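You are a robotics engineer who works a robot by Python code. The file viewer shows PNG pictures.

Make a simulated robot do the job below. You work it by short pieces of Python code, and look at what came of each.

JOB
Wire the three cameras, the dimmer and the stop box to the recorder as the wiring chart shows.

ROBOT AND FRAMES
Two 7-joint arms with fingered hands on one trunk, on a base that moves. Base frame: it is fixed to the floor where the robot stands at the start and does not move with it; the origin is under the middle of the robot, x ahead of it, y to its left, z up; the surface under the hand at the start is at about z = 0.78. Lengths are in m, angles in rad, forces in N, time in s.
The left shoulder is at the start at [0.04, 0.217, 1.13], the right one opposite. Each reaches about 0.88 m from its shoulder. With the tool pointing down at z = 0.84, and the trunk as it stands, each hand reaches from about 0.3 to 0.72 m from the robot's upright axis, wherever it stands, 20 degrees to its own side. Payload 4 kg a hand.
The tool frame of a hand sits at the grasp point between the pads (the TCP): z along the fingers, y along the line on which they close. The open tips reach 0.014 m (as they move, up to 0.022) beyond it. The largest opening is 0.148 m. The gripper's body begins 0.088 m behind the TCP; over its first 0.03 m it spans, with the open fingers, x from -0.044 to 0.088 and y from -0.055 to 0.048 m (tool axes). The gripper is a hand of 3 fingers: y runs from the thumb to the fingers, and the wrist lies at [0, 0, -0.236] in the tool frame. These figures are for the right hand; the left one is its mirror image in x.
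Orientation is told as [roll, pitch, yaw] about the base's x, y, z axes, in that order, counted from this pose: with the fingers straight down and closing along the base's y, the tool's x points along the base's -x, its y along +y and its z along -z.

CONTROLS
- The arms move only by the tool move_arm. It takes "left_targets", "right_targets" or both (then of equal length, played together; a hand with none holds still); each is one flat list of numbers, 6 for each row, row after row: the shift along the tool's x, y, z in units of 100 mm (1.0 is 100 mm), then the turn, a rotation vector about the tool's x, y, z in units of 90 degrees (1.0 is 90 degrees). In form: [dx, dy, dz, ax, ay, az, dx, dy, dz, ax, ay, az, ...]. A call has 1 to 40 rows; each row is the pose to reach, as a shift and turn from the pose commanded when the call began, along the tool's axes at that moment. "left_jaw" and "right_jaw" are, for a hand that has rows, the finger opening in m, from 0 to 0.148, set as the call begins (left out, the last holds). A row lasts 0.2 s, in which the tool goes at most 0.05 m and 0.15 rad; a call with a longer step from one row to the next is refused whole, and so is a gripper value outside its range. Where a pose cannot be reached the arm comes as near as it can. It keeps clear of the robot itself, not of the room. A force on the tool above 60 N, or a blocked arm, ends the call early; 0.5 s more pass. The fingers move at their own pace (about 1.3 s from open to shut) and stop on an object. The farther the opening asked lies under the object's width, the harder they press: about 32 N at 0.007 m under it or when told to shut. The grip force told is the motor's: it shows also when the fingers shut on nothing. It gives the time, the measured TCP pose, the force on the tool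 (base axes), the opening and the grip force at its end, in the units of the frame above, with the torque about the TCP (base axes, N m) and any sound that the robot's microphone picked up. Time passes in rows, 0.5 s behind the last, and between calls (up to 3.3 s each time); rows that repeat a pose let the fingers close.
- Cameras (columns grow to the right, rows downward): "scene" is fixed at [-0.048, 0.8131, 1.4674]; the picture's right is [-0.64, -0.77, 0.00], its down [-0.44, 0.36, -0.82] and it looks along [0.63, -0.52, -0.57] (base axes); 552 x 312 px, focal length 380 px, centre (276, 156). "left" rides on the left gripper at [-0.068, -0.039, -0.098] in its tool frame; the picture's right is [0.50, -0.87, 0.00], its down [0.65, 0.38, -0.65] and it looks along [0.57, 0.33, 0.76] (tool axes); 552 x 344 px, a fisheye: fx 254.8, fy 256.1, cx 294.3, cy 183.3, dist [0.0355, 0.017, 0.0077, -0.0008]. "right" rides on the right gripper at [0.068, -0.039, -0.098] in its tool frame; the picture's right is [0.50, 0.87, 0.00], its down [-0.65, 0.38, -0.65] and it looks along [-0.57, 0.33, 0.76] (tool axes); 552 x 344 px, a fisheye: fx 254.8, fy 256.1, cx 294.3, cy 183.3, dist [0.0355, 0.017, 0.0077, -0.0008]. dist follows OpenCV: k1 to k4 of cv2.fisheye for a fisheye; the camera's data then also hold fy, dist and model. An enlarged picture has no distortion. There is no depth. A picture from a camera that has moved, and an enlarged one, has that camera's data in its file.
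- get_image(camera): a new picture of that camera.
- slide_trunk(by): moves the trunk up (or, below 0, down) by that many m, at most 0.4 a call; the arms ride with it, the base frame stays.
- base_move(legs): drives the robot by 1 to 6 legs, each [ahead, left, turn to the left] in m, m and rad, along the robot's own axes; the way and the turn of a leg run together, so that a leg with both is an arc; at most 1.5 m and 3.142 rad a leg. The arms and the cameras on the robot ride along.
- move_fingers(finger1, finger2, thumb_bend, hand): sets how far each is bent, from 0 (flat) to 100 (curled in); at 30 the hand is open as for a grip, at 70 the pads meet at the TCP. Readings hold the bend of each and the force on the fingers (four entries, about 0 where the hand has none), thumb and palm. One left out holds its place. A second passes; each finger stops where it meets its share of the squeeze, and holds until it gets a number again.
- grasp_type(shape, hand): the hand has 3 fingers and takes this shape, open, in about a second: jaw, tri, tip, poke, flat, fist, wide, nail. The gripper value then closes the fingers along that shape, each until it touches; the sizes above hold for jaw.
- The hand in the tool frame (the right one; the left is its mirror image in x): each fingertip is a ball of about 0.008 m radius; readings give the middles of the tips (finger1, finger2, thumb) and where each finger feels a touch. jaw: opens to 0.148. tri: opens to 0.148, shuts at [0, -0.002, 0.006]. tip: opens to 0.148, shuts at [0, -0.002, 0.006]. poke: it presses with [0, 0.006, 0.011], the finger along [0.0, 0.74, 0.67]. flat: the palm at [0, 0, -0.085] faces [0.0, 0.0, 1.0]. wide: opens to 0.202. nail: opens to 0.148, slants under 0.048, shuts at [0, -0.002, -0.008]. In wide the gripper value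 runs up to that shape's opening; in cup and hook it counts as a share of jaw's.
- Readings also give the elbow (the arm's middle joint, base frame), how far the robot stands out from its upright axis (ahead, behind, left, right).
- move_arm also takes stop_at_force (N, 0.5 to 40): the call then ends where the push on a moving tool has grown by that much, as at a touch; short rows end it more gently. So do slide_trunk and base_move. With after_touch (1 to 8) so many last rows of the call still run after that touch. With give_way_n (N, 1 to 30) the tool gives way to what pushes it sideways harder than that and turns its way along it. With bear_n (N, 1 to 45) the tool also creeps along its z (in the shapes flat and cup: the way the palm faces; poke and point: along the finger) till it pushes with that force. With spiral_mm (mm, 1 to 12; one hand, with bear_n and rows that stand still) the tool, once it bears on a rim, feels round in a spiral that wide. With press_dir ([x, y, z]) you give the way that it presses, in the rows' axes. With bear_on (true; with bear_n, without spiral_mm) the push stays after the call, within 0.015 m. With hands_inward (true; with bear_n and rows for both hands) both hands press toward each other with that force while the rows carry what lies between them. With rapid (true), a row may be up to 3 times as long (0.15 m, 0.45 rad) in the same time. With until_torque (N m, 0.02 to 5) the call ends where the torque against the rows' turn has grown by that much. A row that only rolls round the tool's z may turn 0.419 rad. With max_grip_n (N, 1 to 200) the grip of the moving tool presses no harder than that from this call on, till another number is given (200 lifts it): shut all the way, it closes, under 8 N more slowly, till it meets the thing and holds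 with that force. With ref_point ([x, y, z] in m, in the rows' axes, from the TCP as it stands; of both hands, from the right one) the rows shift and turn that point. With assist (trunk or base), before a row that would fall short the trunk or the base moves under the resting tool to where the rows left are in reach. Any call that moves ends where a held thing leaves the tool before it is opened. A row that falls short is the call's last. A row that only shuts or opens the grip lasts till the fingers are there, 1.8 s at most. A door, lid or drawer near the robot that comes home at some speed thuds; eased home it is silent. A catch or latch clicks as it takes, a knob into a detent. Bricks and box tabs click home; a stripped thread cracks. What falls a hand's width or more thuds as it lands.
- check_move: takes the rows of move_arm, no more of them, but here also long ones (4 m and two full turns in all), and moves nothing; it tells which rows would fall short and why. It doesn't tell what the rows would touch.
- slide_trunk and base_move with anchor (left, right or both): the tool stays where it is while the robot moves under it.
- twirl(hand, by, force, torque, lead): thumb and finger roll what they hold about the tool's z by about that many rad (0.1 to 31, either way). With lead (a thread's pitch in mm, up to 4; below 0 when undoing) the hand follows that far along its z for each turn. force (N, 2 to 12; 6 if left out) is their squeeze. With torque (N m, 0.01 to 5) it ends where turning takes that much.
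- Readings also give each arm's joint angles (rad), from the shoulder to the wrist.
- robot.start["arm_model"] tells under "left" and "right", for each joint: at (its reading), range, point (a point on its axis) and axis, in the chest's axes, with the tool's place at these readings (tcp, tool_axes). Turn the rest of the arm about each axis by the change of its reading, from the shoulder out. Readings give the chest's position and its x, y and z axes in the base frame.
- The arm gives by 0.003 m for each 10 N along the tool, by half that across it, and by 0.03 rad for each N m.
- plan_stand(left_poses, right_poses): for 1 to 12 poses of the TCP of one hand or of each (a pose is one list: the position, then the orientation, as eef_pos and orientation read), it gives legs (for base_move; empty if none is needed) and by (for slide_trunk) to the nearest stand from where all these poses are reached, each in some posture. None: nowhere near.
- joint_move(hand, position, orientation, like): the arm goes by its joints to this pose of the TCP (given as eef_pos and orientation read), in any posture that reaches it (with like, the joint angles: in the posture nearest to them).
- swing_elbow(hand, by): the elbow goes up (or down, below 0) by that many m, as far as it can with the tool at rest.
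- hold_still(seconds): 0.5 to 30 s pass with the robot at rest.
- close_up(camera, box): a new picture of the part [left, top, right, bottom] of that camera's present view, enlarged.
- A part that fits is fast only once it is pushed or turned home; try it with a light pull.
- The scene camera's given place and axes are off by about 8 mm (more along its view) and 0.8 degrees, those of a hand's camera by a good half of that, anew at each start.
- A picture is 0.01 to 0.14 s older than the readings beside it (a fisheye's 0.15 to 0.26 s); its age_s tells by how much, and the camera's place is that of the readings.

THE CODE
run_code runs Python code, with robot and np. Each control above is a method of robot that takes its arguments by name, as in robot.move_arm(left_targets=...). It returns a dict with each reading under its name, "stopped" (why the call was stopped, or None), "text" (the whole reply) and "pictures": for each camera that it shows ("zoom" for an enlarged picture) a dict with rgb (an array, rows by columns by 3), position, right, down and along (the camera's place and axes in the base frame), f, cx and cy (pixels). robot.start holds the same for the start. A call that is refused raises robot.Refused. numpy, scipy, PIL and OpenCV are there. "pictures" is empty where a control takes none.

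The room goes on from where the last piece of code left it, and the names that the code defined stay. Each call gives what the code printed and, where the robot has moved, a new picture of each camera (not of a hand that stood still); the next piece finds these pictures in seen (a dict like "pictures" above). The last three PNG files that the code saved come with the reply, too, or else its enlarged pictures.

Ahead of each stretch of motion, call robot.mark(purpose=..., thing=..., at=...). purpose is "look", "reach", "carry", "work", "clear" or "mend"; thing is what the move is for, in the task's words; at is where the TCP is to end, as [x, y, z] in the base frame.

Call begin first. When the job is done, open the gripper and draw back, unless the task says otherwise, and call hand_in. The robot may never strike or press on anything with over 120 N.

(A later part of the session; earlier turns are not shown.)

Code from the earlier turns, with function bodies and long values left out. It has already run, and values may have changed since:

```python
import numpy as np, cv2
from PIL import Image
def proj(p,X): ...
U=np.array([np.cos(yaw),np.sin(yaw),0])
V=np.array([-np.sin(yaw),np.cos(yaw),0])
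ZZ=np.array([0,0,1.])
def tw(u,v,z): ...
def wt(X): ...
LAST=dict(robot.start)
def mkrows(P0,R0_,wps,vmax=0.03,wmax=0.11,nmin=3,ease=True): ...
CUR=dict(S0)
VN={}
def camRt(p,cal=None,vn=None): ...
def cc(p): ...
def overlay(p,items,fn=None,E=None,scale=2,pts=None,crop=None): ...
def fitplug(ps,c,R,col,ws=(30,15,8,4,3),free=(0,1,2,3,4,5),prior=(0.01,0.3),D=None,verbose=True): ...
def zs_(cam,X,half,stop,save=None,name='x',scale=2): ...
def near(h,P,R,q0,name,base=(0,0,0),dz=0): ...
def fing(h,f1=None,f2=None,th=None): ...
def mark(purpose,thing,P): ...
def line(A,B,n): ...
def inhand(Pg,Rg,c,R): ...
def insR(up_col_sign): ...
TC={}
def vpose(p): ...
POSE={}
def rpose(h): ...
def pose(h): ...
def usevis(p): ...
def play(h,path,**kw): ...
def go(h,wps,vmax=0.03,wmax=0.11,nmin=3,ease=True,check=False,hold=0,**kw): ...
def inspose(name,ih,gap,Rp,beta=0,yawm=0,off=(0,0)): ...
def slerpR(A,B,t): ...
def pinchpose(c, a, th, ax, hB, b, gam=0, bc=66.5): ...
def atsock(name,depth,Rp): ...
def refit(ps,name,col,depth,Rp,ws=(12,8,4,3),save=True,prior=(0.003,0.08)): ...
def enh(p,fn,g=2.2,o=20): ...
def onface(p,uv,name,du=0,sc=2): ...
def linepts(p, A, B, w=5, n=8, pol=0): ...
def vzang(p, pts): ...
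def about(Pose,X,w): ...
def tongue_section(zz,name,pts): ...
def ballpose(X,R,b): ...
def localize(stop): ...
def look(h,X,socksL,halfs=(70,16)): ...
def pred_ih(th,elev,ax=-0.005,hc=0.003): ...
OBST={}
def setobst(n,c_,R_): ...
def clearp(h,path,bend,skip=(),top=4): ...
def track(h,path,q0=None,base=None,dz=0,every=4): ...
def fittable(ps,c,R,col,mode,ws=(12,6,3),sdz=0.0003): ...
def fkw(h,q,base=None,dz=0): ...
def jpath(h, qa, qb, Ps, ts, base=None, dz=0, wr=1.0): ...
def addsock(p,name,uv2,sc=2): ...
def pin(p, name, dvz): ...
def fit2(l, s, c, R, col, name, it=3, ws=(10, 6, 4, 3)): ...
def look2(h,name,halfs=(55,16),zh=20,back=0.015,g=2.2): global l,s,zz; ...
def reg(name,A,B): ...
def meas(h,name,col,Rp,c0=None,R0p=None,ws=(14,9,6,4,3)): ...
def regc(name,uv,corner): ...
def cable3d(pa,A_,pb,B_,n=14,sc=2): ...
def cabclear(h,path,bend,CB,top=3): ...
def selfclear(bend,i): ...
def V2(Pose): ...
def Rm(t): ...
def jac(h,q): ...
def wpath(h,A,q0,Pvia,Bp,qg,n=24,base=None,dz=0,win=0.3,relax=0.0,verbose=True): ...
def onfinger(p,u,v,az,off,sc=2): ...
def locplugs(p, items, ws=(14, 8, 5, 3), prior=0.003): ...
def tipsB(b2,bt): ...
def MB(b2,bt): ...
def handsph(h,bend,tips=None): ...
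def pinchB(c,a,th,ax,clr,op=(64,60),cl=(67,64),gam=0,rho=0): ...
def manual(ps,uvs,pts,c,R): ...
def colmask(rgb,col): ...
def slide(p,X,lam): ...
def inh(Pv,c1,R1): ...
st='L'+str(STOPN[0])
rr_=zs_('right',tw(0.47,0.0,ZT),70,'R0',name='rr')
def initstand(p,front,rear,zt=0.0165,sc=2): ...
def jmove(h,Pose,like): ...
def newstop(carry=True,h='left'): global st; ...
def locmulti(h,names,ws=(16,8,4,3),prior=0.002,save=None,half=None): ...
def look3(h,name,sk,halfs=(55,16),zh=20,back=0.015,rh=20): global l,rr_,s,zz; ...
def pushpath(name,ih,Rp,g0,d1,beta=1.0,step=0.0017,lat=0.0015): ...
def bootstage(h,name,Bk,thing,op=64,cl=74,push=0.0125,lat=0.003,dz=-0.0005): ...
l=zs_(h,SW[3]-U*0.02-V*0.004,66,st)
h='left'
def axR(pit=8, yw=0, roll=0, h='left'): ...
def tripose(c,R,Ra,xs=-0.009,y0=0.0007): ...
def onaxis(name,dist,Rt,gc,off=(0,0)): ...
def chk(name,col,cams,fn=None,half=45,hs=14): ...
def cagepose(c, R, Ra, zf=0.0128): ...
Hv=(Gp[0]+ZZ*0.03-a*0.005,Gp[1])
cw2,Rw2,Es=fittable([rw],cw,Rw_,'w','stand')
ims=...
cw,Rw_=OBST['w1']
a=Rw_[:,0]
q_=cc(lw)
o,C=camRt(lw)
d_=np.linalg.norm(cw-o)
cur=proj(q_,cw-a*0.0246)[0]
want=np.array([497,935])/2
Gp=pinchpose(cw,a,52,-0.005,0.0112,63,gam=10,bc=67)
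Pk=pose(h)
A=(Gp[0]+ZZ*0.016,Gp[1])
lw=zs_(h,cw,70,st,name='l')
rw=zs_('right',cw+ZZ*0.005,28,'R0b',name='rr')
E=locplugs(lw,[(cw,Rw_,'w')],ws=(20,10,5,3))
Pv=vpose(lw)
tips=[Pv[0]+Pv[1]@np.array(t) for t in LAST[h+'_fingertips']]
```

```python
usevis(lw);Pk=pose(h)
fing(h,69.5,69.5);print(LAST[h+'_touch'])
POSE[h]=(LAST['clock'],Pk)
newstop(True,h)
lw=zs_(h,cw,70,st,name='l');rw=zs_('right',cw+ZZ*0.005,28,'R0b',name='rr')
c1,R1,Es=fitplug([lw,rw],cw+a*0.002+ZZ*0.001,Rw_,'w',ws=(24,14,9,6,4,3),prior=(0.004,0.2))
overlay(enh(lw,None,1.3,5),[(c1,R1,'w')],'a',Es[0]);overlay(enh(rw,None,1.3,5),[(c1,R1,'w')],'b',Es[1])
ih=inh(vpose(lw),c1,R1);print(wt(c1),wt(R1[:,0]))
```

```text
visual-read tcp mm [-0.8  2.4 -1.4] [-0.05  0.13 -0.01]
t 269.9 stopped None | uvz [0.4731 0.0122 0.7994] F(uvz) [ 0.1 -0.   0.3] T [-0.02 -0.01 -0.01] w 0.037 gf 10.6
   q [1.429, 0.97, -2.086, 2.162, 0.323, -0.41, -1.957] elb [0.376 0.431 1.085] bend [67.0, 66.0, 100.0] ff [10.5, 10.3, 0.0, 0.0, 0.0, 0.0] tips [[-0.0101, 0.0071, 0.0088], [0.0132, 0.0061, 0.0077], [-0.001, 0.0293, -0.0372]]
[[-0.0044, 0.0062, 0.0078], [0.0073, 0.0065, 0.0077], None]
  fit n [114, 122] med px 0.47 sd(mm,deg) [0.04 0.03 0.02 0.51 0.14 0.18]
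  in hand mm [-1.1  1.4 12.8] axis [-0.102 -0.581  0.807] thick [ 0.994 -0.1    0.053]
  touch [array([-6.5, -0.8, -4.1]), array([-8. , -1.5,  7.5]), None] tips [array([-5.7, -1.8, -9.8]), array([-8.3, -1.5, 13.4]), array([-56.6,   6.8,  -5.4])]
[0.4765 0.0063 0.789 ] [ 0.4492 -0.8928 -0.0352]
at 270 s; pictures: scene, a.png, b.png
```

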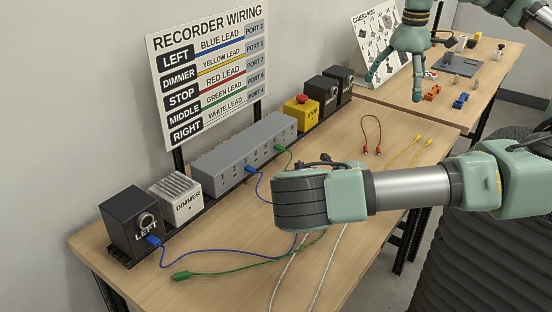

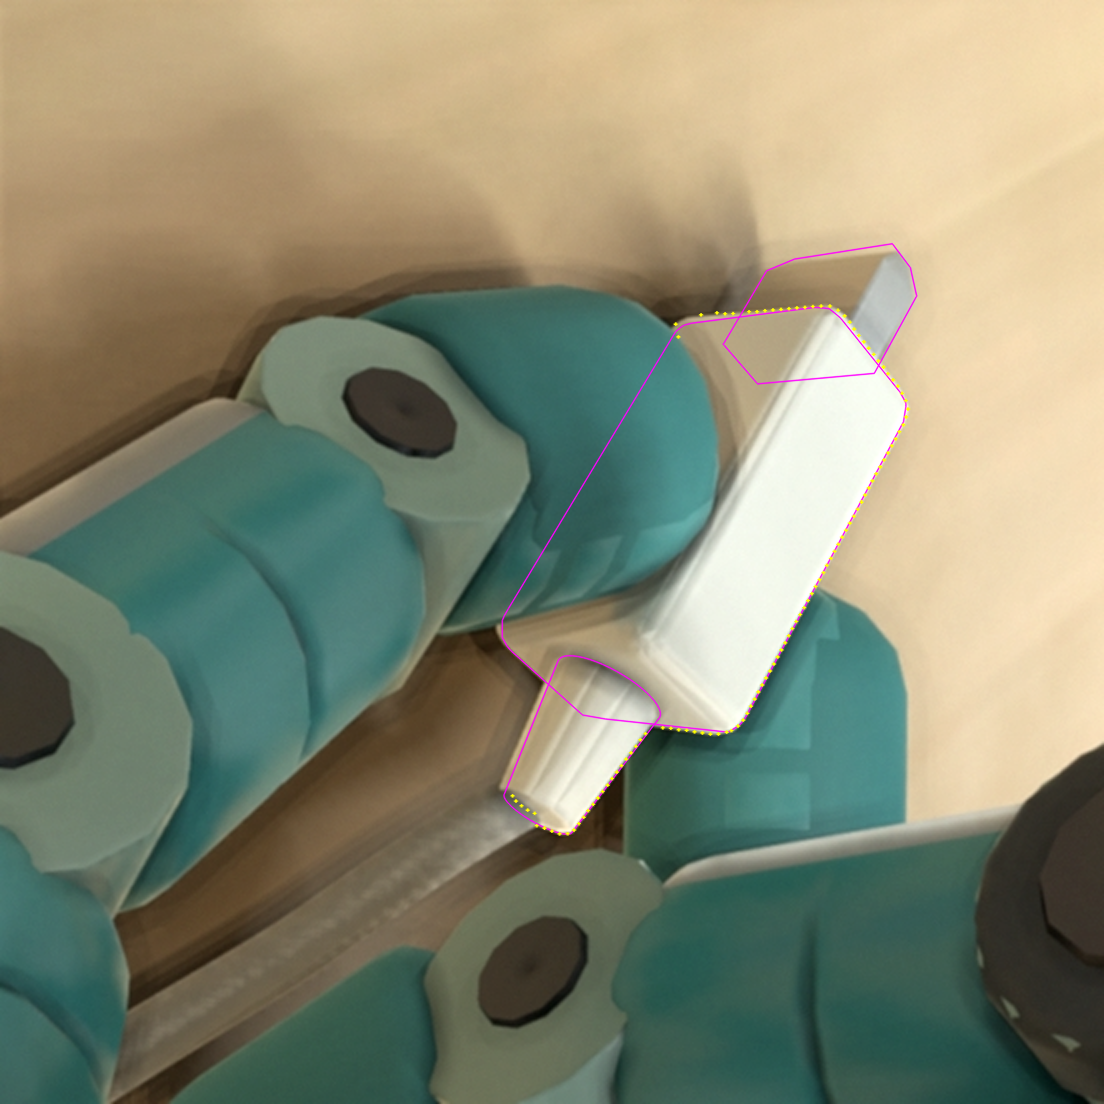

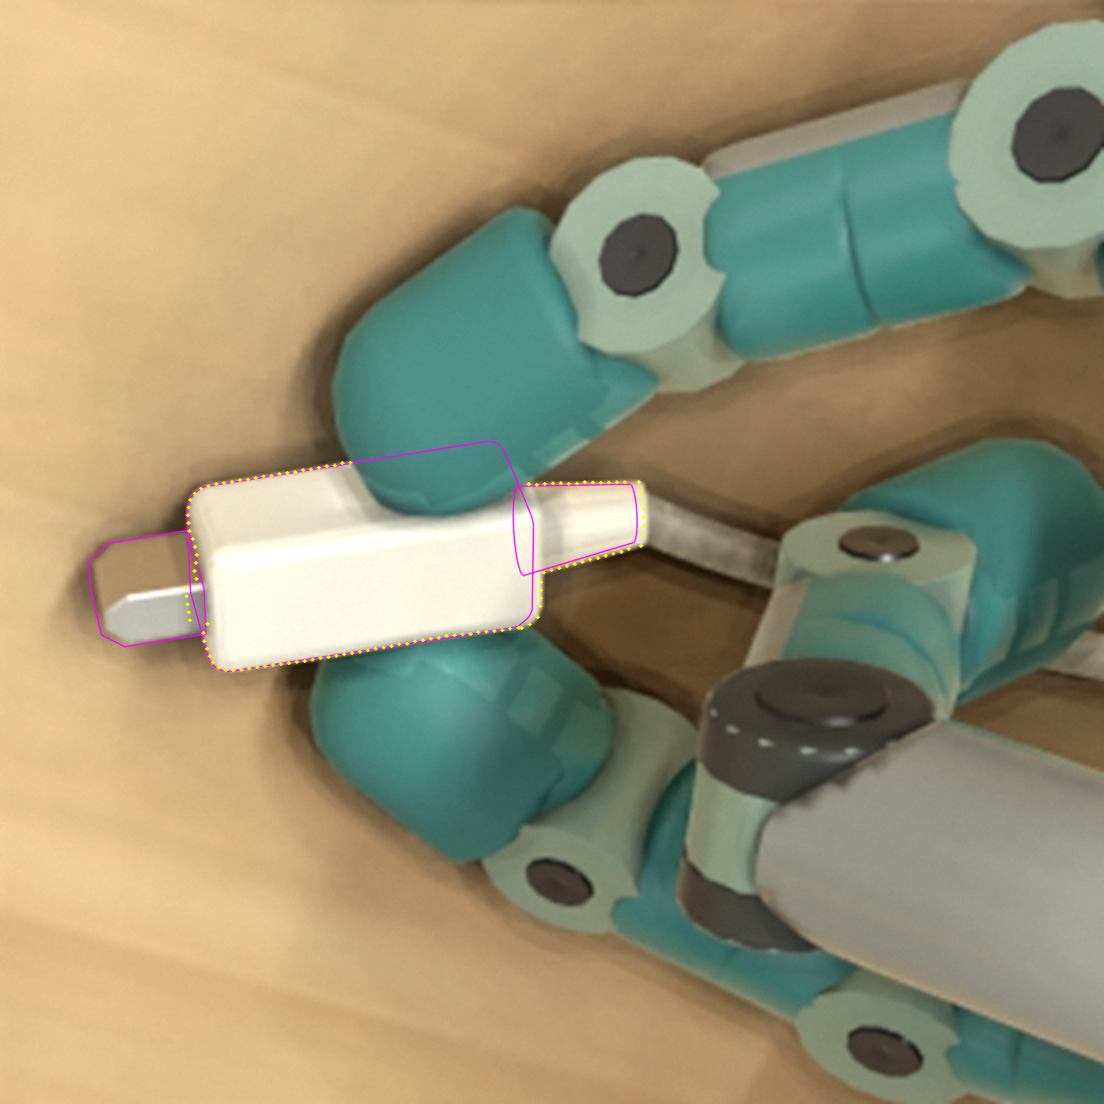

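```python
def fixih(h,ih_,T=None):
    # slide the fitted plug along the camera's line of sight till it lies midway between the two touches
    t=[np.array(x_) for x_ in LAST[h+'_touch'][:2]];m=(t[0]+t[1])/2;n=ih_[1][:,2];o=TC[h][0];d=ih_[0]-o;d/=np.linalg.norm(d)
    lam=((m-ih_[0])@n)/(d@n);print('  slide %.1f mm'%(lam*1000));return ih_[0]+d*lam,ih_[1]
ih=fixih(h,ih);print(ih[0]*1000)
Rp=insR(-1)
P0,R0_=pose(h)
Lf=(P0+ZZ*0.022,R0_)
I5=inspose(4,ih,0.005,Rp,2);I25=inspose(4,ih,0.028,Rp,2,off=(0,0.008))
print(wt(I5[1][:,2]),wt(I5[1][:,0]))
q0=np.array(LAST[h+'_joint angles'])
qg=near(h,*I25,[1.4,0.3,-2.2,1.5,1.3,-2.4,-1.5],'goal')
pp,qs=wpath(h,Lf,q0,[tw(0.53,0.04,0.865),tw(0.61,0.10,0.87)],I25,qg,n=16)
path=go(h,[Lf]+pp+[I5],vmax=0.028,wmax=0.125,check=True)
track(h,path);clearp(h,path[2:],[67,66,100],skip=('w1',),top=5)
```

```text
slide 3.3 mm
[ 0.6364  2.3503 15.4623]
[ 0.8051  0.5876 -0.081 ] [-0.1362  0.0502 -0.9894]
goal left [ 1.42  0.26 -2.28  1.53  1.49 -2.64 -1.27] elb [0.45 0.19 1.06] m 0.23
  it 2 end err 0.01 turn 109 deg
   3 [0.516 0.033 0.86 ] [ 0.49 -0.52 -0.7 ] [ 1.7   0.9  -2.16  2.28  0.67 -0.9  -1.79]
   7 [0.563 0.063 0.868] [ 0.66 -0.16 -0.73] [ 1.8   0.69 -2.23  2.23  0.97 -1.39 -1.61]
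   11 [0.611 0.101 0.87 ] [ 0.8   0.27 -0.54] [ 1.8   0.39 -2.39  2.04  1.27 -1.89 -1.43]
   15 [0.657 0.128 0.845] [ 0.81  0.59 -0.08] [ 1.54  0.12 -2.56  1.53  1.57 -2.38 -1.25]
20 rows: every row is in reach
left fingertips at the last pose, as now bent (base frame): [[0.635, 0.29, 0.849], [0.632, 0.29, 0.826], [0.587, 0.27, 0.846]]
    3 [ 1.65  0.93 -2.15  2.27  0.59 -0.76 -1.83] elb [0.39 0.42 1.13] m 0.24 dq 0.19
    7 [ 1.81  0.69 -2.23  2.24  0.95 -1.37 -1.61] elb [0.42 0.34 1.18] m 0.28 dq 0.13
    11 [ 1.82  0.42 -2.38  2.08  1.22 -1.8  -1.44] elb [0.45 0.25 1.2 ] m 0.18 dq 0.10
    15 [ 1.7   0.17 -2.57  1.79  1.45 -2.16 -1.31] elb [0.45 0.16 1.15] m 0.00 dq 0.10
    19 [ 1.51  0.12 -2.55  1.42  1.45 -2.26 -1.39] elb [0.45 0.14 1.08] m 0.02 dq 0.05
   plugs mm: [('in6', 23.1, 'thpip', 17), ('in3', 27.9, 'f2tip', 17), ('w2', 45.7, 'wrist', 15), ('r1', 95.6, 'wrist', 17), ('r2', 111.8, 'wrist', 17)]
   clearance mm: [('table', np.float64(13.4), 'f2pip', 17), ('rec', np.float64(28.8), 'f1tip', 17), ('rail', np.float64(43.2), 'f2tip', 17)]
at 270 s; pictures: scene
```

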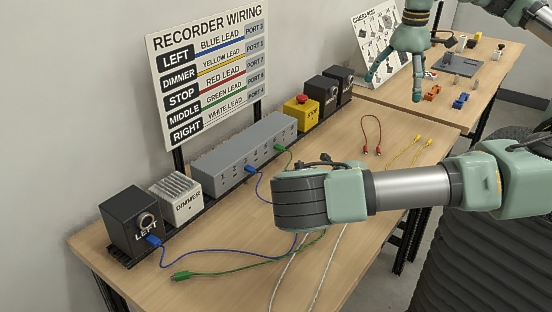

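```python
mark('carry','white plug to port 4',I5[0])
r=play(h,path);OBST.pop('w1',None)
look3(h,4,[5,2],halfs=(60,16))
c1,R1=meas(h,4,'w',Rp)
Image.fromarray(cv2.resize(enh(rr_,None,1.5,5)['rgb'],None,fx=1.5,fy=1.5)).save('c.png')
```

```text
t 275.1 stopped None | uvz [0.6803 0.1238 0.8385] F(uvz) [-0.2 -0.1 -0.8] T [-0.01 -0.03 -0.02] w 0.0368 gf 10.3
   q [1.428, 0.236, -2.316, 1.447, 1.381, -2.471, -1.408] elb [0.449 0.182 1.059] bend [67.0, 66.0, 100.0] ff [10.5, 10.5, 0.0, 0.0, 0.0, 0.0] tips [[-0.0099, 0.0068, 0.0068], [0.0127, 0.0065, 0.0082], [-0.001, 0.0293, -0.0372]]
   > left joints allow a turn about the tool's z of: [1.571, -6.109]
   err mm(uvz) [-0.8 -2.   0.5] deg [ 0.15 -0.04  0.38] rows 20
  s 5 [-17.3 -24.5]  s 2 [ -9.6 -15.1]
  loc L92 [ 0.8  1.2 -0.2] [-0.11  0.05  0.02] res 0.1
   slide 3.01 mm, scene med 1.81 px
   slide 0.23 mm, scene med 1.93 px
   slide 0.00 mm, scene med 1.98 px
  fit n [142, 63] med px 0.40 sd(mm,deg) [0.05 0.05 0.05 0.74 0.21 0.17]
tip - socket (u,v,z) mm [-5.86 -1.82  0.48]  roll/pitch/yaw deg [1.8 2.5 0.4]
  vis [0.6826 0.1266 0.8352] read [0.6803 0.1238 0.8385]
  in hand mm [-1.1  4.3 12.4] axis [-0.094 -0.571  0.816] thick [ 0.995 -0.075  0.062]
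  touch in plug [array([-4.2,  0.2, -4.6]), array([-6. ,  0.5,  8.4]), None]
at 275 s; pictures: scene, left, a.png, b.png, c.png
```

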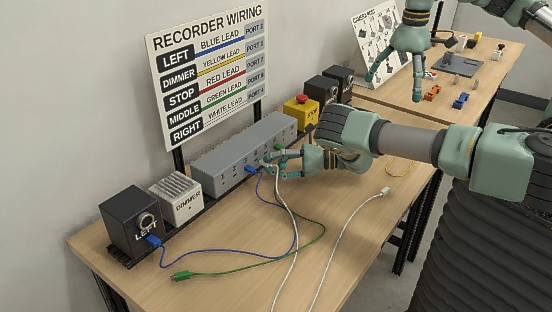

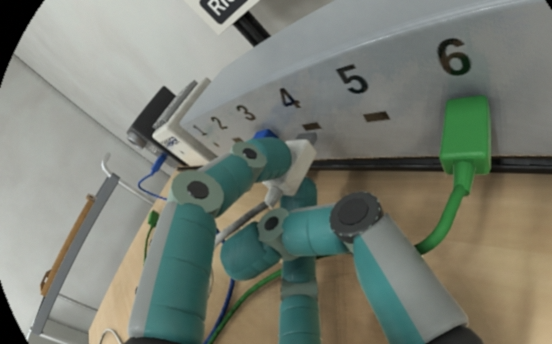

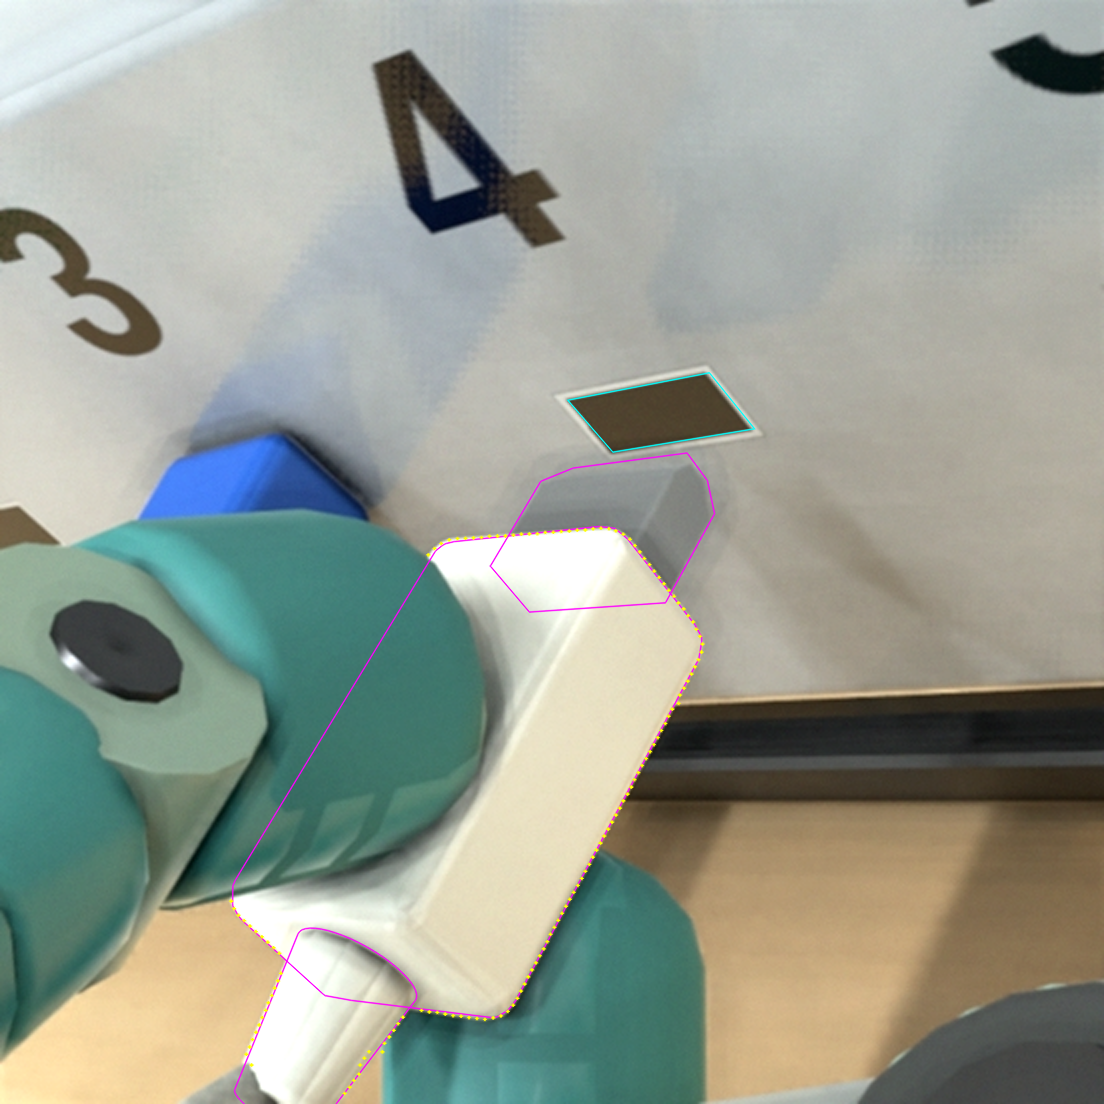

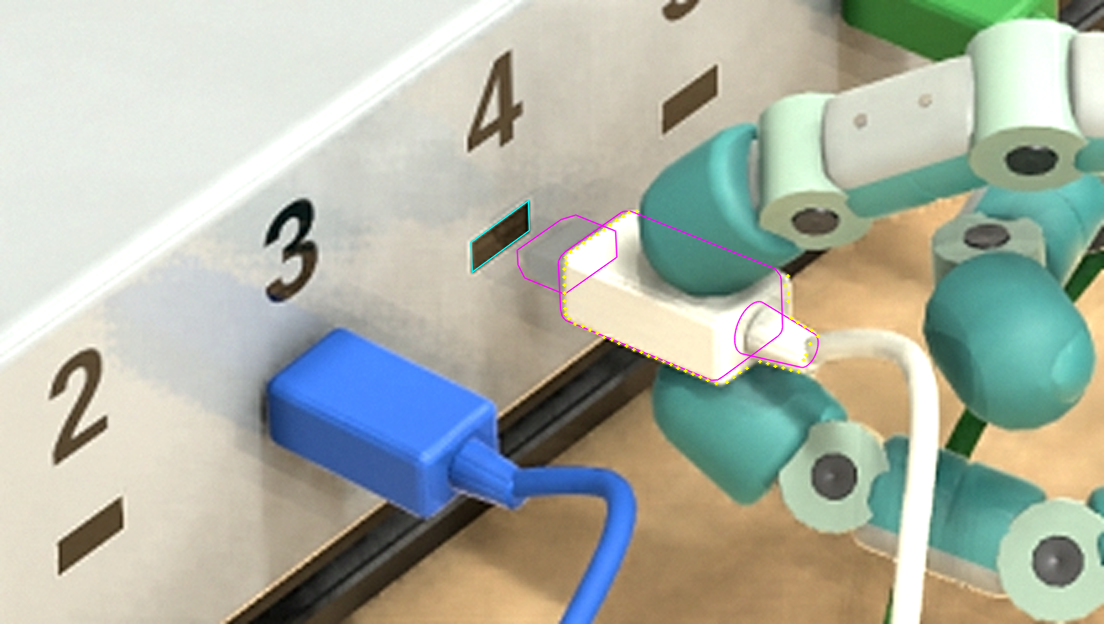

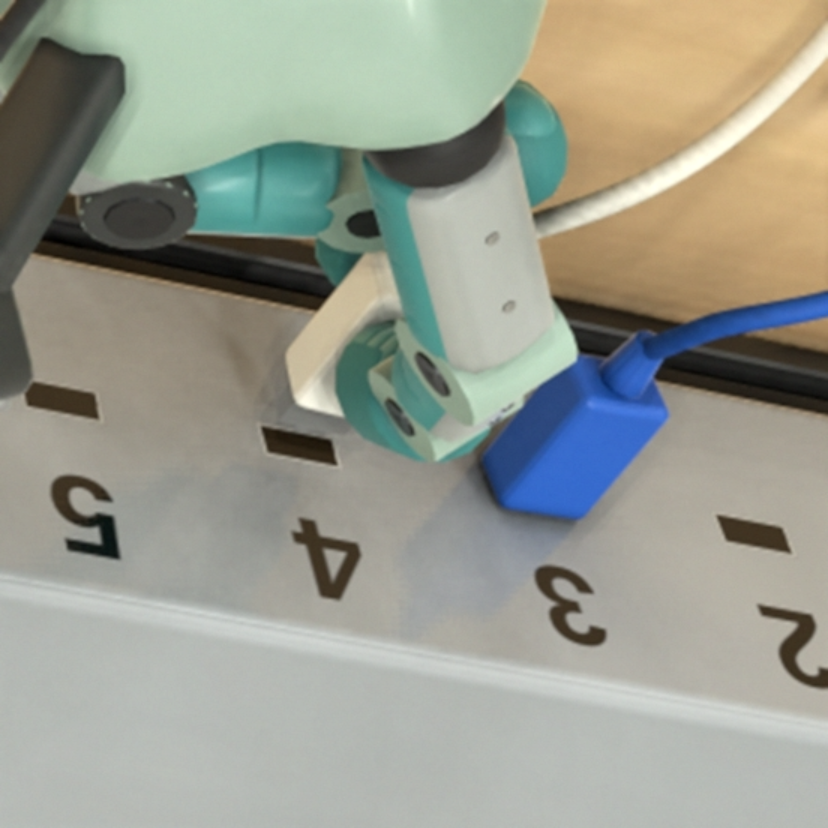

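```python
usevis(l);ih=inhand(*pose(h),c1,R1)
path=pushpath(4,ih,Rp,0.003,0.008,beta=1.5,lat=0.0007)
mark('work','white plug into port 4',path[-1][0])
r=play(h,path);print(LAST[h+'_touch'])
look3(h,4,[5,2],halfs=(60,16))
c2,R2=meas(h,4,'w',Rp)
```

```text
visual-read tcp mm [ 2.3  2.8 -3.3] [ 0.09  0.03 -0.03]
t 277.2 stopped None | uvz [0.692  0.1257 0.836 ] F(uvz) [-9.6 -0.2  0.5] T [ 0.01  0.01 -0.03] w 0.0362 gf 11.8
   q [1.398, 0.262, -2.257, 1.405, 1.267, -2.41, -1.48] elb [0.445 0.188 1.05 ] bend [67.0, 65.0, 100.0] ff [11.8, 11.6, 0.0, 0.0, 0.1, 0.1] tips [[-0.0096, 0.0088, 0.0073], [0.013, 0.0076, 0.009], [-0.0005, 0.0298, -0.0384]]
   > left joints allow a turn about the tool's z of: [1.571, -6.109]
   err mm(uvz) [-2.1 -0.9 -1.8] deg [-0.02  0.   -0.09] rows 9
[[-0.0047, 0.0072, 0.0089], [0.008, 0.0094, 0.0084], None]
  s 5 [  2.3 -24. ]  s 2 [-15.3 -13.4]
  loc L93 [0.2 0.7 2.2] [-0.09  0.18  0.02] res 0.2
   slide 1.16 mm, scene med 1.16 px
   slide 0.06 mm, scene med 1.19 px
  fit n [157, 61] med px 0.25 sd(mm,deg) [0.03 0.05 0.04 0.27 0.12 0.14]
tip - socket (u,v,z) mm [ 3.32  0.67 -0.69]  roll/pitch/yaw deg [ 1.4  2.1 -0.8]
  vis [0.6926 0.1287 0.8345] read [0.692  0.1257 0.836 ]
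  in hand mm [-0.6  5.5 12.3] axis [-0.086 -0.585  0.806] thick [ 0.996 -0.045  0.073]
  touch in plug [array([-3.3,  0.6, -4.4]), array([-6.1, -0.8,  8.1]), None]
at 277 s; pictures: scene, left, a.png, b.png
```

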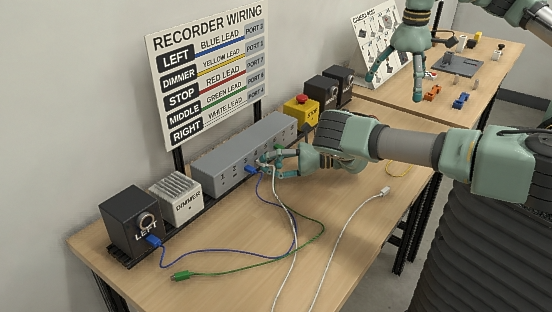

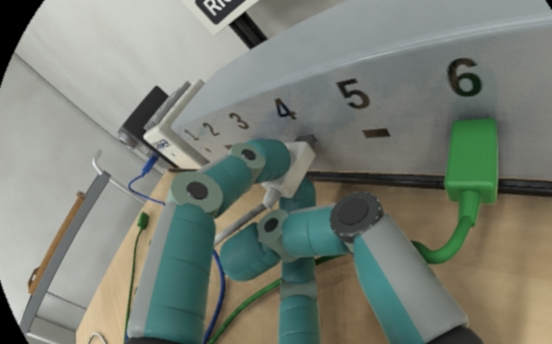

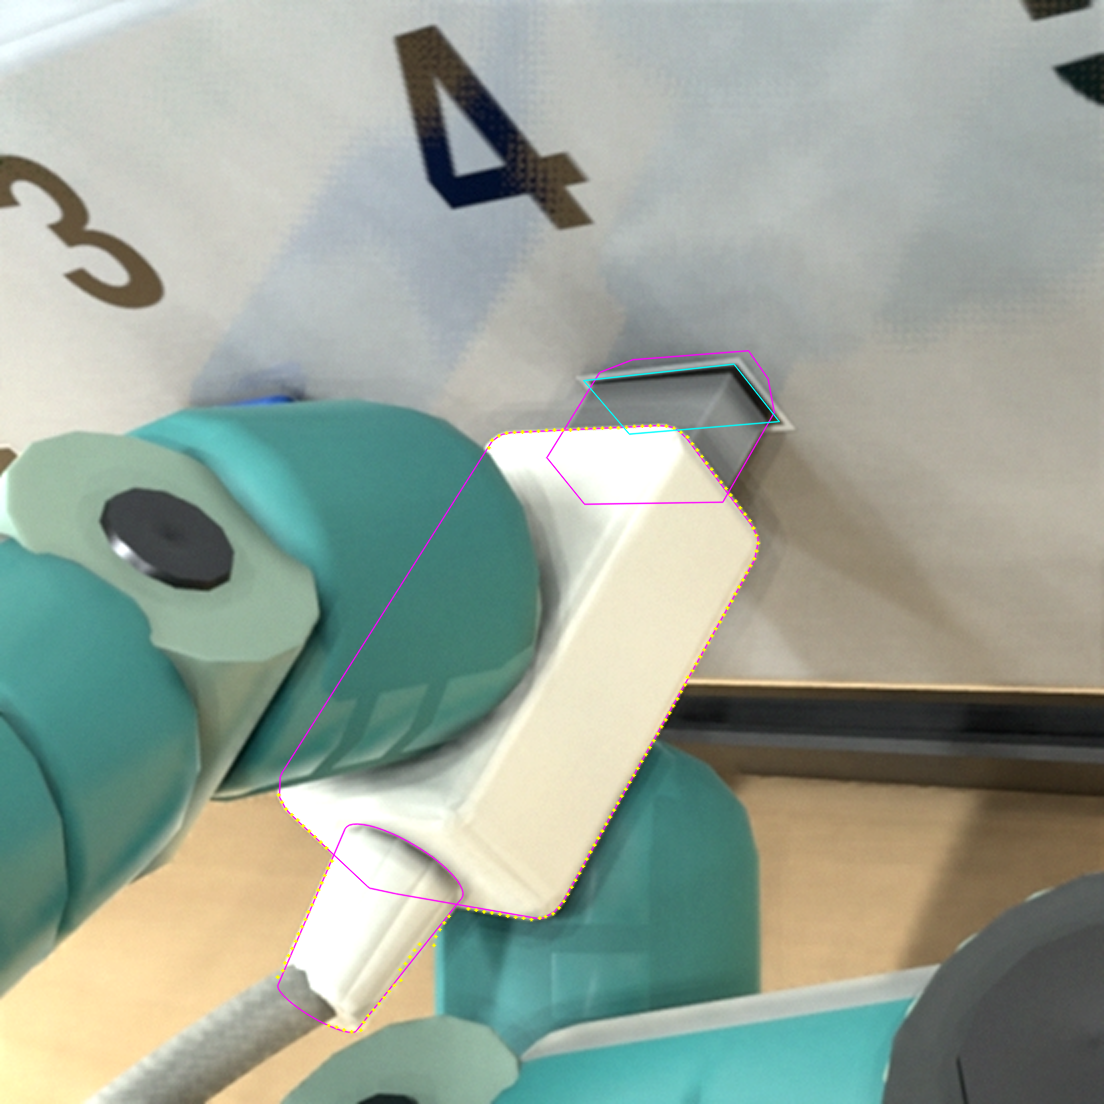

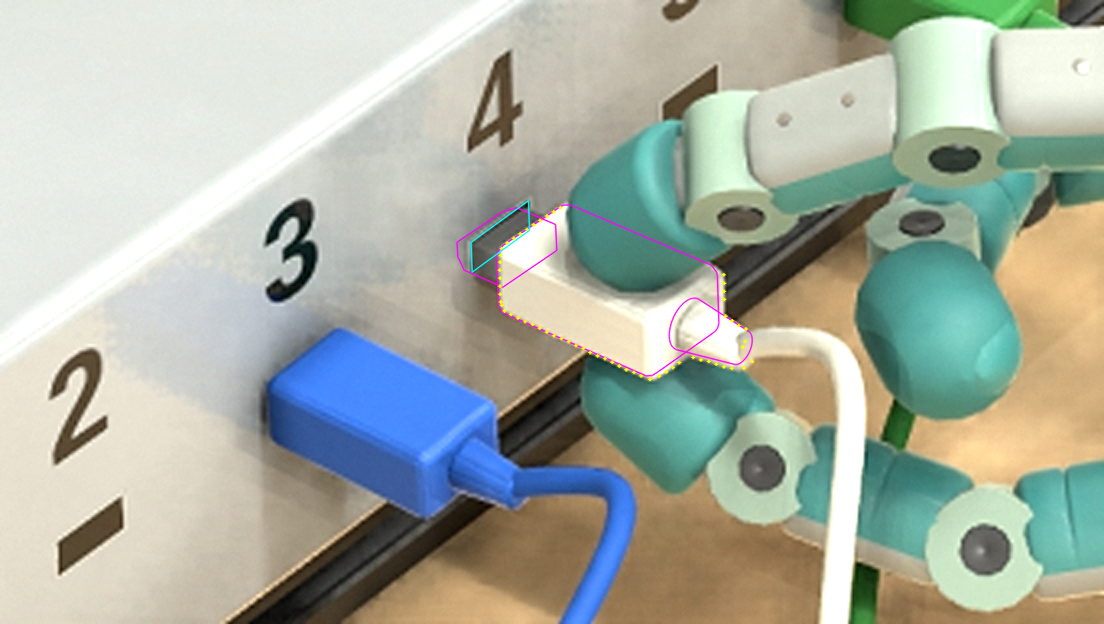

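```python
P0,R0_=pose(h);B=(P0+U*0.003,R0_)
r=play(h,line((P0,R0_),B,2));print(LAST[h+'_touch'])
look3(h,4,[5,2],halfs=(60,16))
c2,R2=meas(h,4,'w',Rp,c2+U*0.001,R2)
```

```text
t 277.9 stopped None | uvz [0.694  0.1274 0.8385] F(uvz) [-8.2 -0.6  0. ] T [-0.01  0.02 -0.07] w 0.0342 gf 10.6
   q [1.384, 0.271, -2.227, 1.393, 1.234, -2.403, -1.511] elb [0.446 0.193 1.046] bend [68.0, 65.0, 100.0] ff [10.7, 10.5, 0.0, 0.1, 0.0, 0.1] tips [[-0.0079, 0.0097, 0.0058], [0.0124, 0.0089, 0.0084], [0.0001, 0.0284, -0.0384]]
   > left joints allow a turn about the tool's z of: [1.571, -6.109]
   err mm(uvz) [-0.9  1.8  2.5] deg [0.   0.06 0.02] rows 2
[[-0.0022, 0.0087, 0.0072], [0.0103, 0.0089, 0.0086], None]
  s 5 [15.9  9.2]  s 2 [-6.9  1.4]
  loc L94 [-0.3 -0.9  2.1] [-0.07  0.13 -0.16] res 0.3
   slide 1.26 mm, scene med 1.37 px
   slide 0.01 mm, scene med 1.30 px
  fit n [154, 61] med px 0.31 sd(mm,deg) [0.03 0.05 0.04 0.27 0.13 0.14]
tip - socket (u,v,z) mm [ 4.9   0.38 -0.66]  roll/pitch/yaw deg [ 0.4  0.1 -3.1]
  vis [0.6964 0.1291 0.8353] read [0.694  0.1274 0.8385]
  in hand mm [ 1.3  6.9 10.8] axis [-0.117 -0.614  0.78 ] thick [ 0.993 -0.077  0.088]
  touch in plug [array([-3.5,  0.9, -3.9]), array([-4. , -0.3,  8.6]), None]
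at 278 s; pictures: scene, left, a.png, b.png
```

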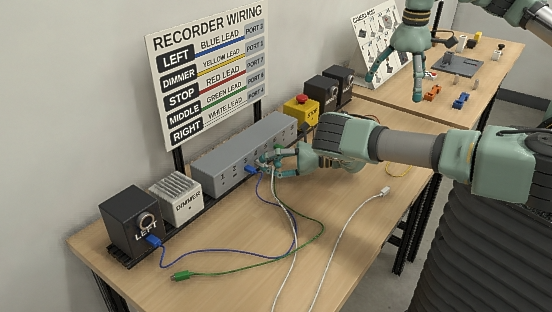

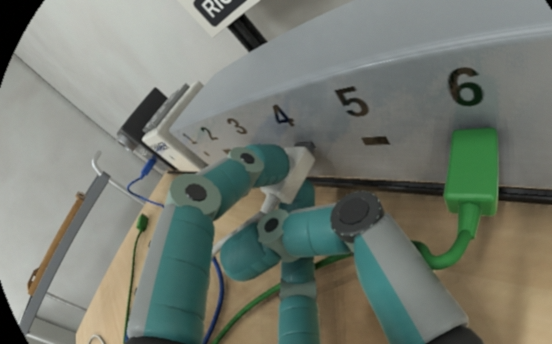

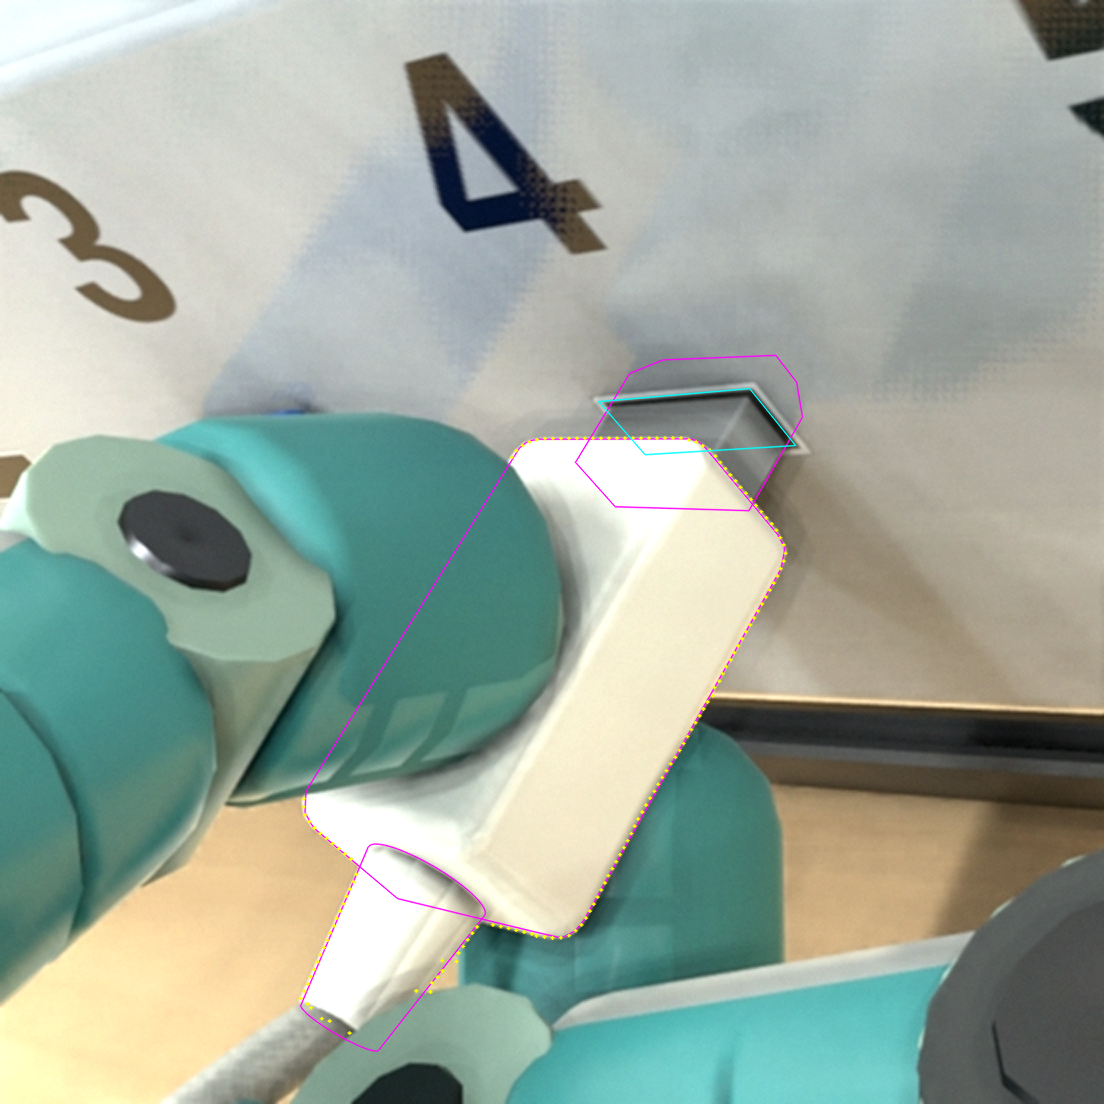

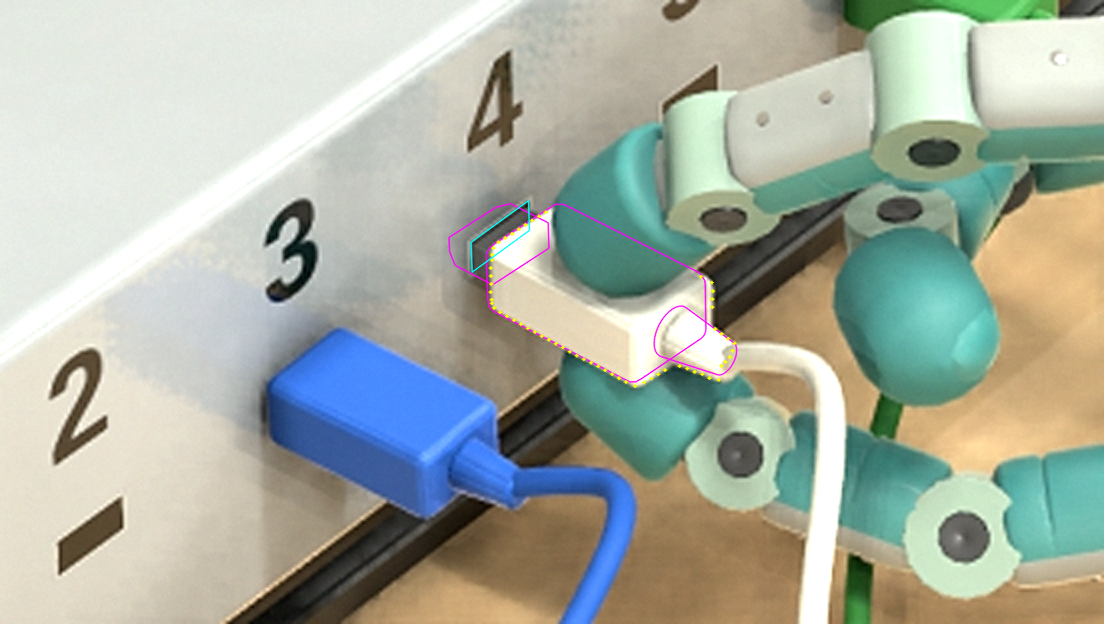

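```python
Pk=vpose(l);Pc=pose(h)
setobst('w1',c2,R2)
Ra=axR(7,0)
G=cagepose(c2,R2,Ra)
mark('reach','boot of white plug in port 4',G[0])
fing(h,62.5,62.5)
P0=Pk[0]+(rpose(h)[0]-tw(0.694,0.1274,0.8385));R0_=Pk[1];POSE[h]=(LAST['clock'],(P0,R0_));print(wt(P0))
A=(P0-U*0.024+ZZ*0.002+V*0.001,slerpR(R0_,Ra,0.15))
B1=(G[0]-Ra[:,2]*0.034+ZZ*0.008-V*0.004,slerpR(R0_,Ra,0.6))
path=go(h,[A,B1],vmax=0.016,wmax=0.085,check=True)
clearp(h,path,[62,62,100]);track(h,path)
B2=(G[0]-Ra[:,2]*0.032+ZZ*0.005,Ra)
path2=line(B1,B2,5)+mkrows(B2[0],B2[1],[G],vmax=0.012)
clearp(h,path2,[63,63,63]);track(h,path+path2,every=20);
```

```text
t 279.2 stopped None | uvz [0.6977 0.1275 0.8387] F(uvz) [-1.4  1.2  1. ] T [-0.01 -0.01 -0.15] w 0.0369 gf 0.1
   q [1.386, 0.274, -2.227, 1.391, 1.223, -2.396, -1.517] elb [0.447 0.193 1.046] bend [62.0, 62.0, 100.0] ff [0.1, 0.0, 0.0, 0.0, 0.0, 0.0] tips [[-0.0197, 0.0119, 0.0061], [0.0204, 0.0119, 0.0063], [-0.0003, 0.0288, -0.0389]]
[0.7002 0.1291 0.8355]
6 rows: every row is in reach
left fingertips at the last pose, as now bent (base frame): [[0.59, 0.295, 0.869], [0.586, 0.294, 0.829], [0.541, 0.289, 0.855]]
   plugs mm: [('w1', 3.1, 'f2ball', 0), ('in6', 14.1, 'thprox', 0), ('in3', 25.2, 'f2tip', 0), ('w2', 37.4, 'wrist', 2)]
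   clearance mm: [('table', np.float64(9.0), 'f2pip', 0), ('rec', np.float64(17.3), 'f1tip', 0), ('rail', np.float64(30.3), 'f2tip', 0)]
    3 [ 1.43  0.42 -2.32  1.77  1.07 -2.45 -1.39] elb [0.45 0.25 1.06] m 0.25 dq 0.13
    5 [ 1.47  0.47 -2.4   1.89  0.93 -2.39 -1.39] elb [0.45 0.27 1.08] m 0.17 dq 0.05
   plugs mm: [('w1', 5.4, 'f1ball', 8), ('in3', 18.3, 'f1tip', 8), ('in6', 45.0, 'thdip', 8), ('w2', 59.8, 'wrist', 0)]
   clearance mm: [('table', np.float64(7.5), 'f2pip', 8), ('rec', np.float64(28.7), 'f1tip', 8), ('rail', np.float64(40.7), 'f2tip', 8)]
    14 [ 1.54  0.54 -2.57  1.83  0.42 -1.93 -1.56] elb [0.44 0.3  1.1 ] m 0.00 dq 0.02
at 279 s; pictures: scene
```

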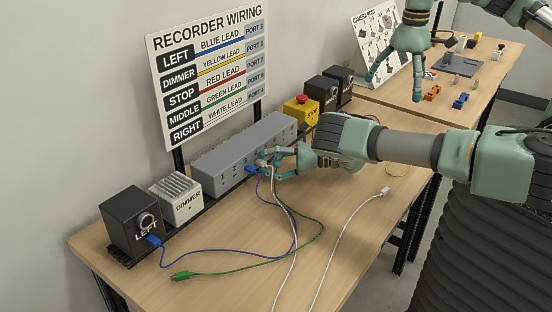

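```python
r=play(h,path)
POSE[h]=(LAST['clock'],path[-1])
r=play(h,path2,left_jaw=0.026)
look3(h,4,[5,2],halfs=(70,18),back=0.025)
c3,R3=meas(h,4,'w',Rp,c2,R2,ws=(12,9,6,4,3))
Pv=vpose(l);print('rear face in tool',(Pv[1].T@(c3-R3[:,0]*0.0147-Pv[0])*1000).round(1),'boot end',(Pv[1].T@(c3-R3[:,0]*0.0246-Pv[0])*1000).round(1))
```

```text
t 280.3 stopped stopped in row 4 (left hand): the held thing left the tool; the commanded pose is now the measured one | uvz [0.6844 0.1257 0.8399] F(uvz) [ 0.   0.6 -0.1] T [-0.02  0.    0.04] w 0.0364 gf 0.2
   q [1.389, 0.311, -2.224, 1.497, 1.232, -2.464, -1.452] elb [0.447 0.208 1.05 ] bend [62.0, 62.0, 100.0] ff [0.0, 0.1, 0.0, 0.0, 0.0, 0.0] tips [[-0.0196, 0.0105, 0.006], [0.0204, 0.0119, 0.0063], [0.0001, 0.0295, -0.0383]]
   > left joints allow a turn about the tool's z of: [1.571, -6.109]
   > stopped in row 4 (left hand): the held thing left the tool; the commanded pose is now the measured one
   err mm(uvz) [ 46.9 -10.8  -9.8] deg [-18.58  -0.14   0.6 ] rows 6
t 282.6 stopped None | uvz [0.7046 0.1356 0.8303] F(uvz) [-19.8  -6.2   5.5] T [-0.   -0.09 -0.23] w 0.027 gf 0.1
   q [1.36, 0.478, -2.199, 1.588, 0.689, -2.089, -1.738] elb [0.439 0.27  1.042] bend [63.0, 64.0, 64.0] ff [0.0, 0.1, 0.0, 0.0, 21.2, 0.0] tips [[-0.0183, 0.0113, 0.0055], [0.0178, 0.0109, 0.0047], [0.0007, -0.0136, 0.0024]]
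   > left joints allow a turn about the tool's z of: [1.396, -6.283]
   err mm(uvz) [-13.5   5.8   2.5] deg [ 0.43 -0.45 -0.16] rows 9
  s 5 [13.4 -3.9]  s 2 None
  loc L95 [-0.5  0.1  0.2] [-0.01 -0.05 -0.01] res 0.1
   slide 3.75 mm, scene med 2.25 px
   slide 0.40 mm, scene med 2.39 px
   slide -0.01 mm, scene med 2.87 px
  fit n [102, 38] med px 1.22 sd(mm,deg) [0.12 0.07 0.07 0.61 0.25 0.27]
tip - socket (u,v,z) mm [ 7.56  7.44 -9.43]  roll/pitch/yaw deg [-1.4 12.6 10.3]
  vis [0.7081 0.1393 0.827 ] read [0.7046 0.1356 0.8303]
  in hand mm [-2.7  4.3 -2.6] axis [ 0.112 -0.138  0.984] thick [ 0.993 -0.021 -0.116]
  touch in plug [None, None, array([15.2, 15.9, -3.6])]
rear face in tool [ -4.3   6.3 -17.1] boot end [ -5.4   7.7 -26.8]
at 283 s; pictures: scene, left, a.png, b.png
```

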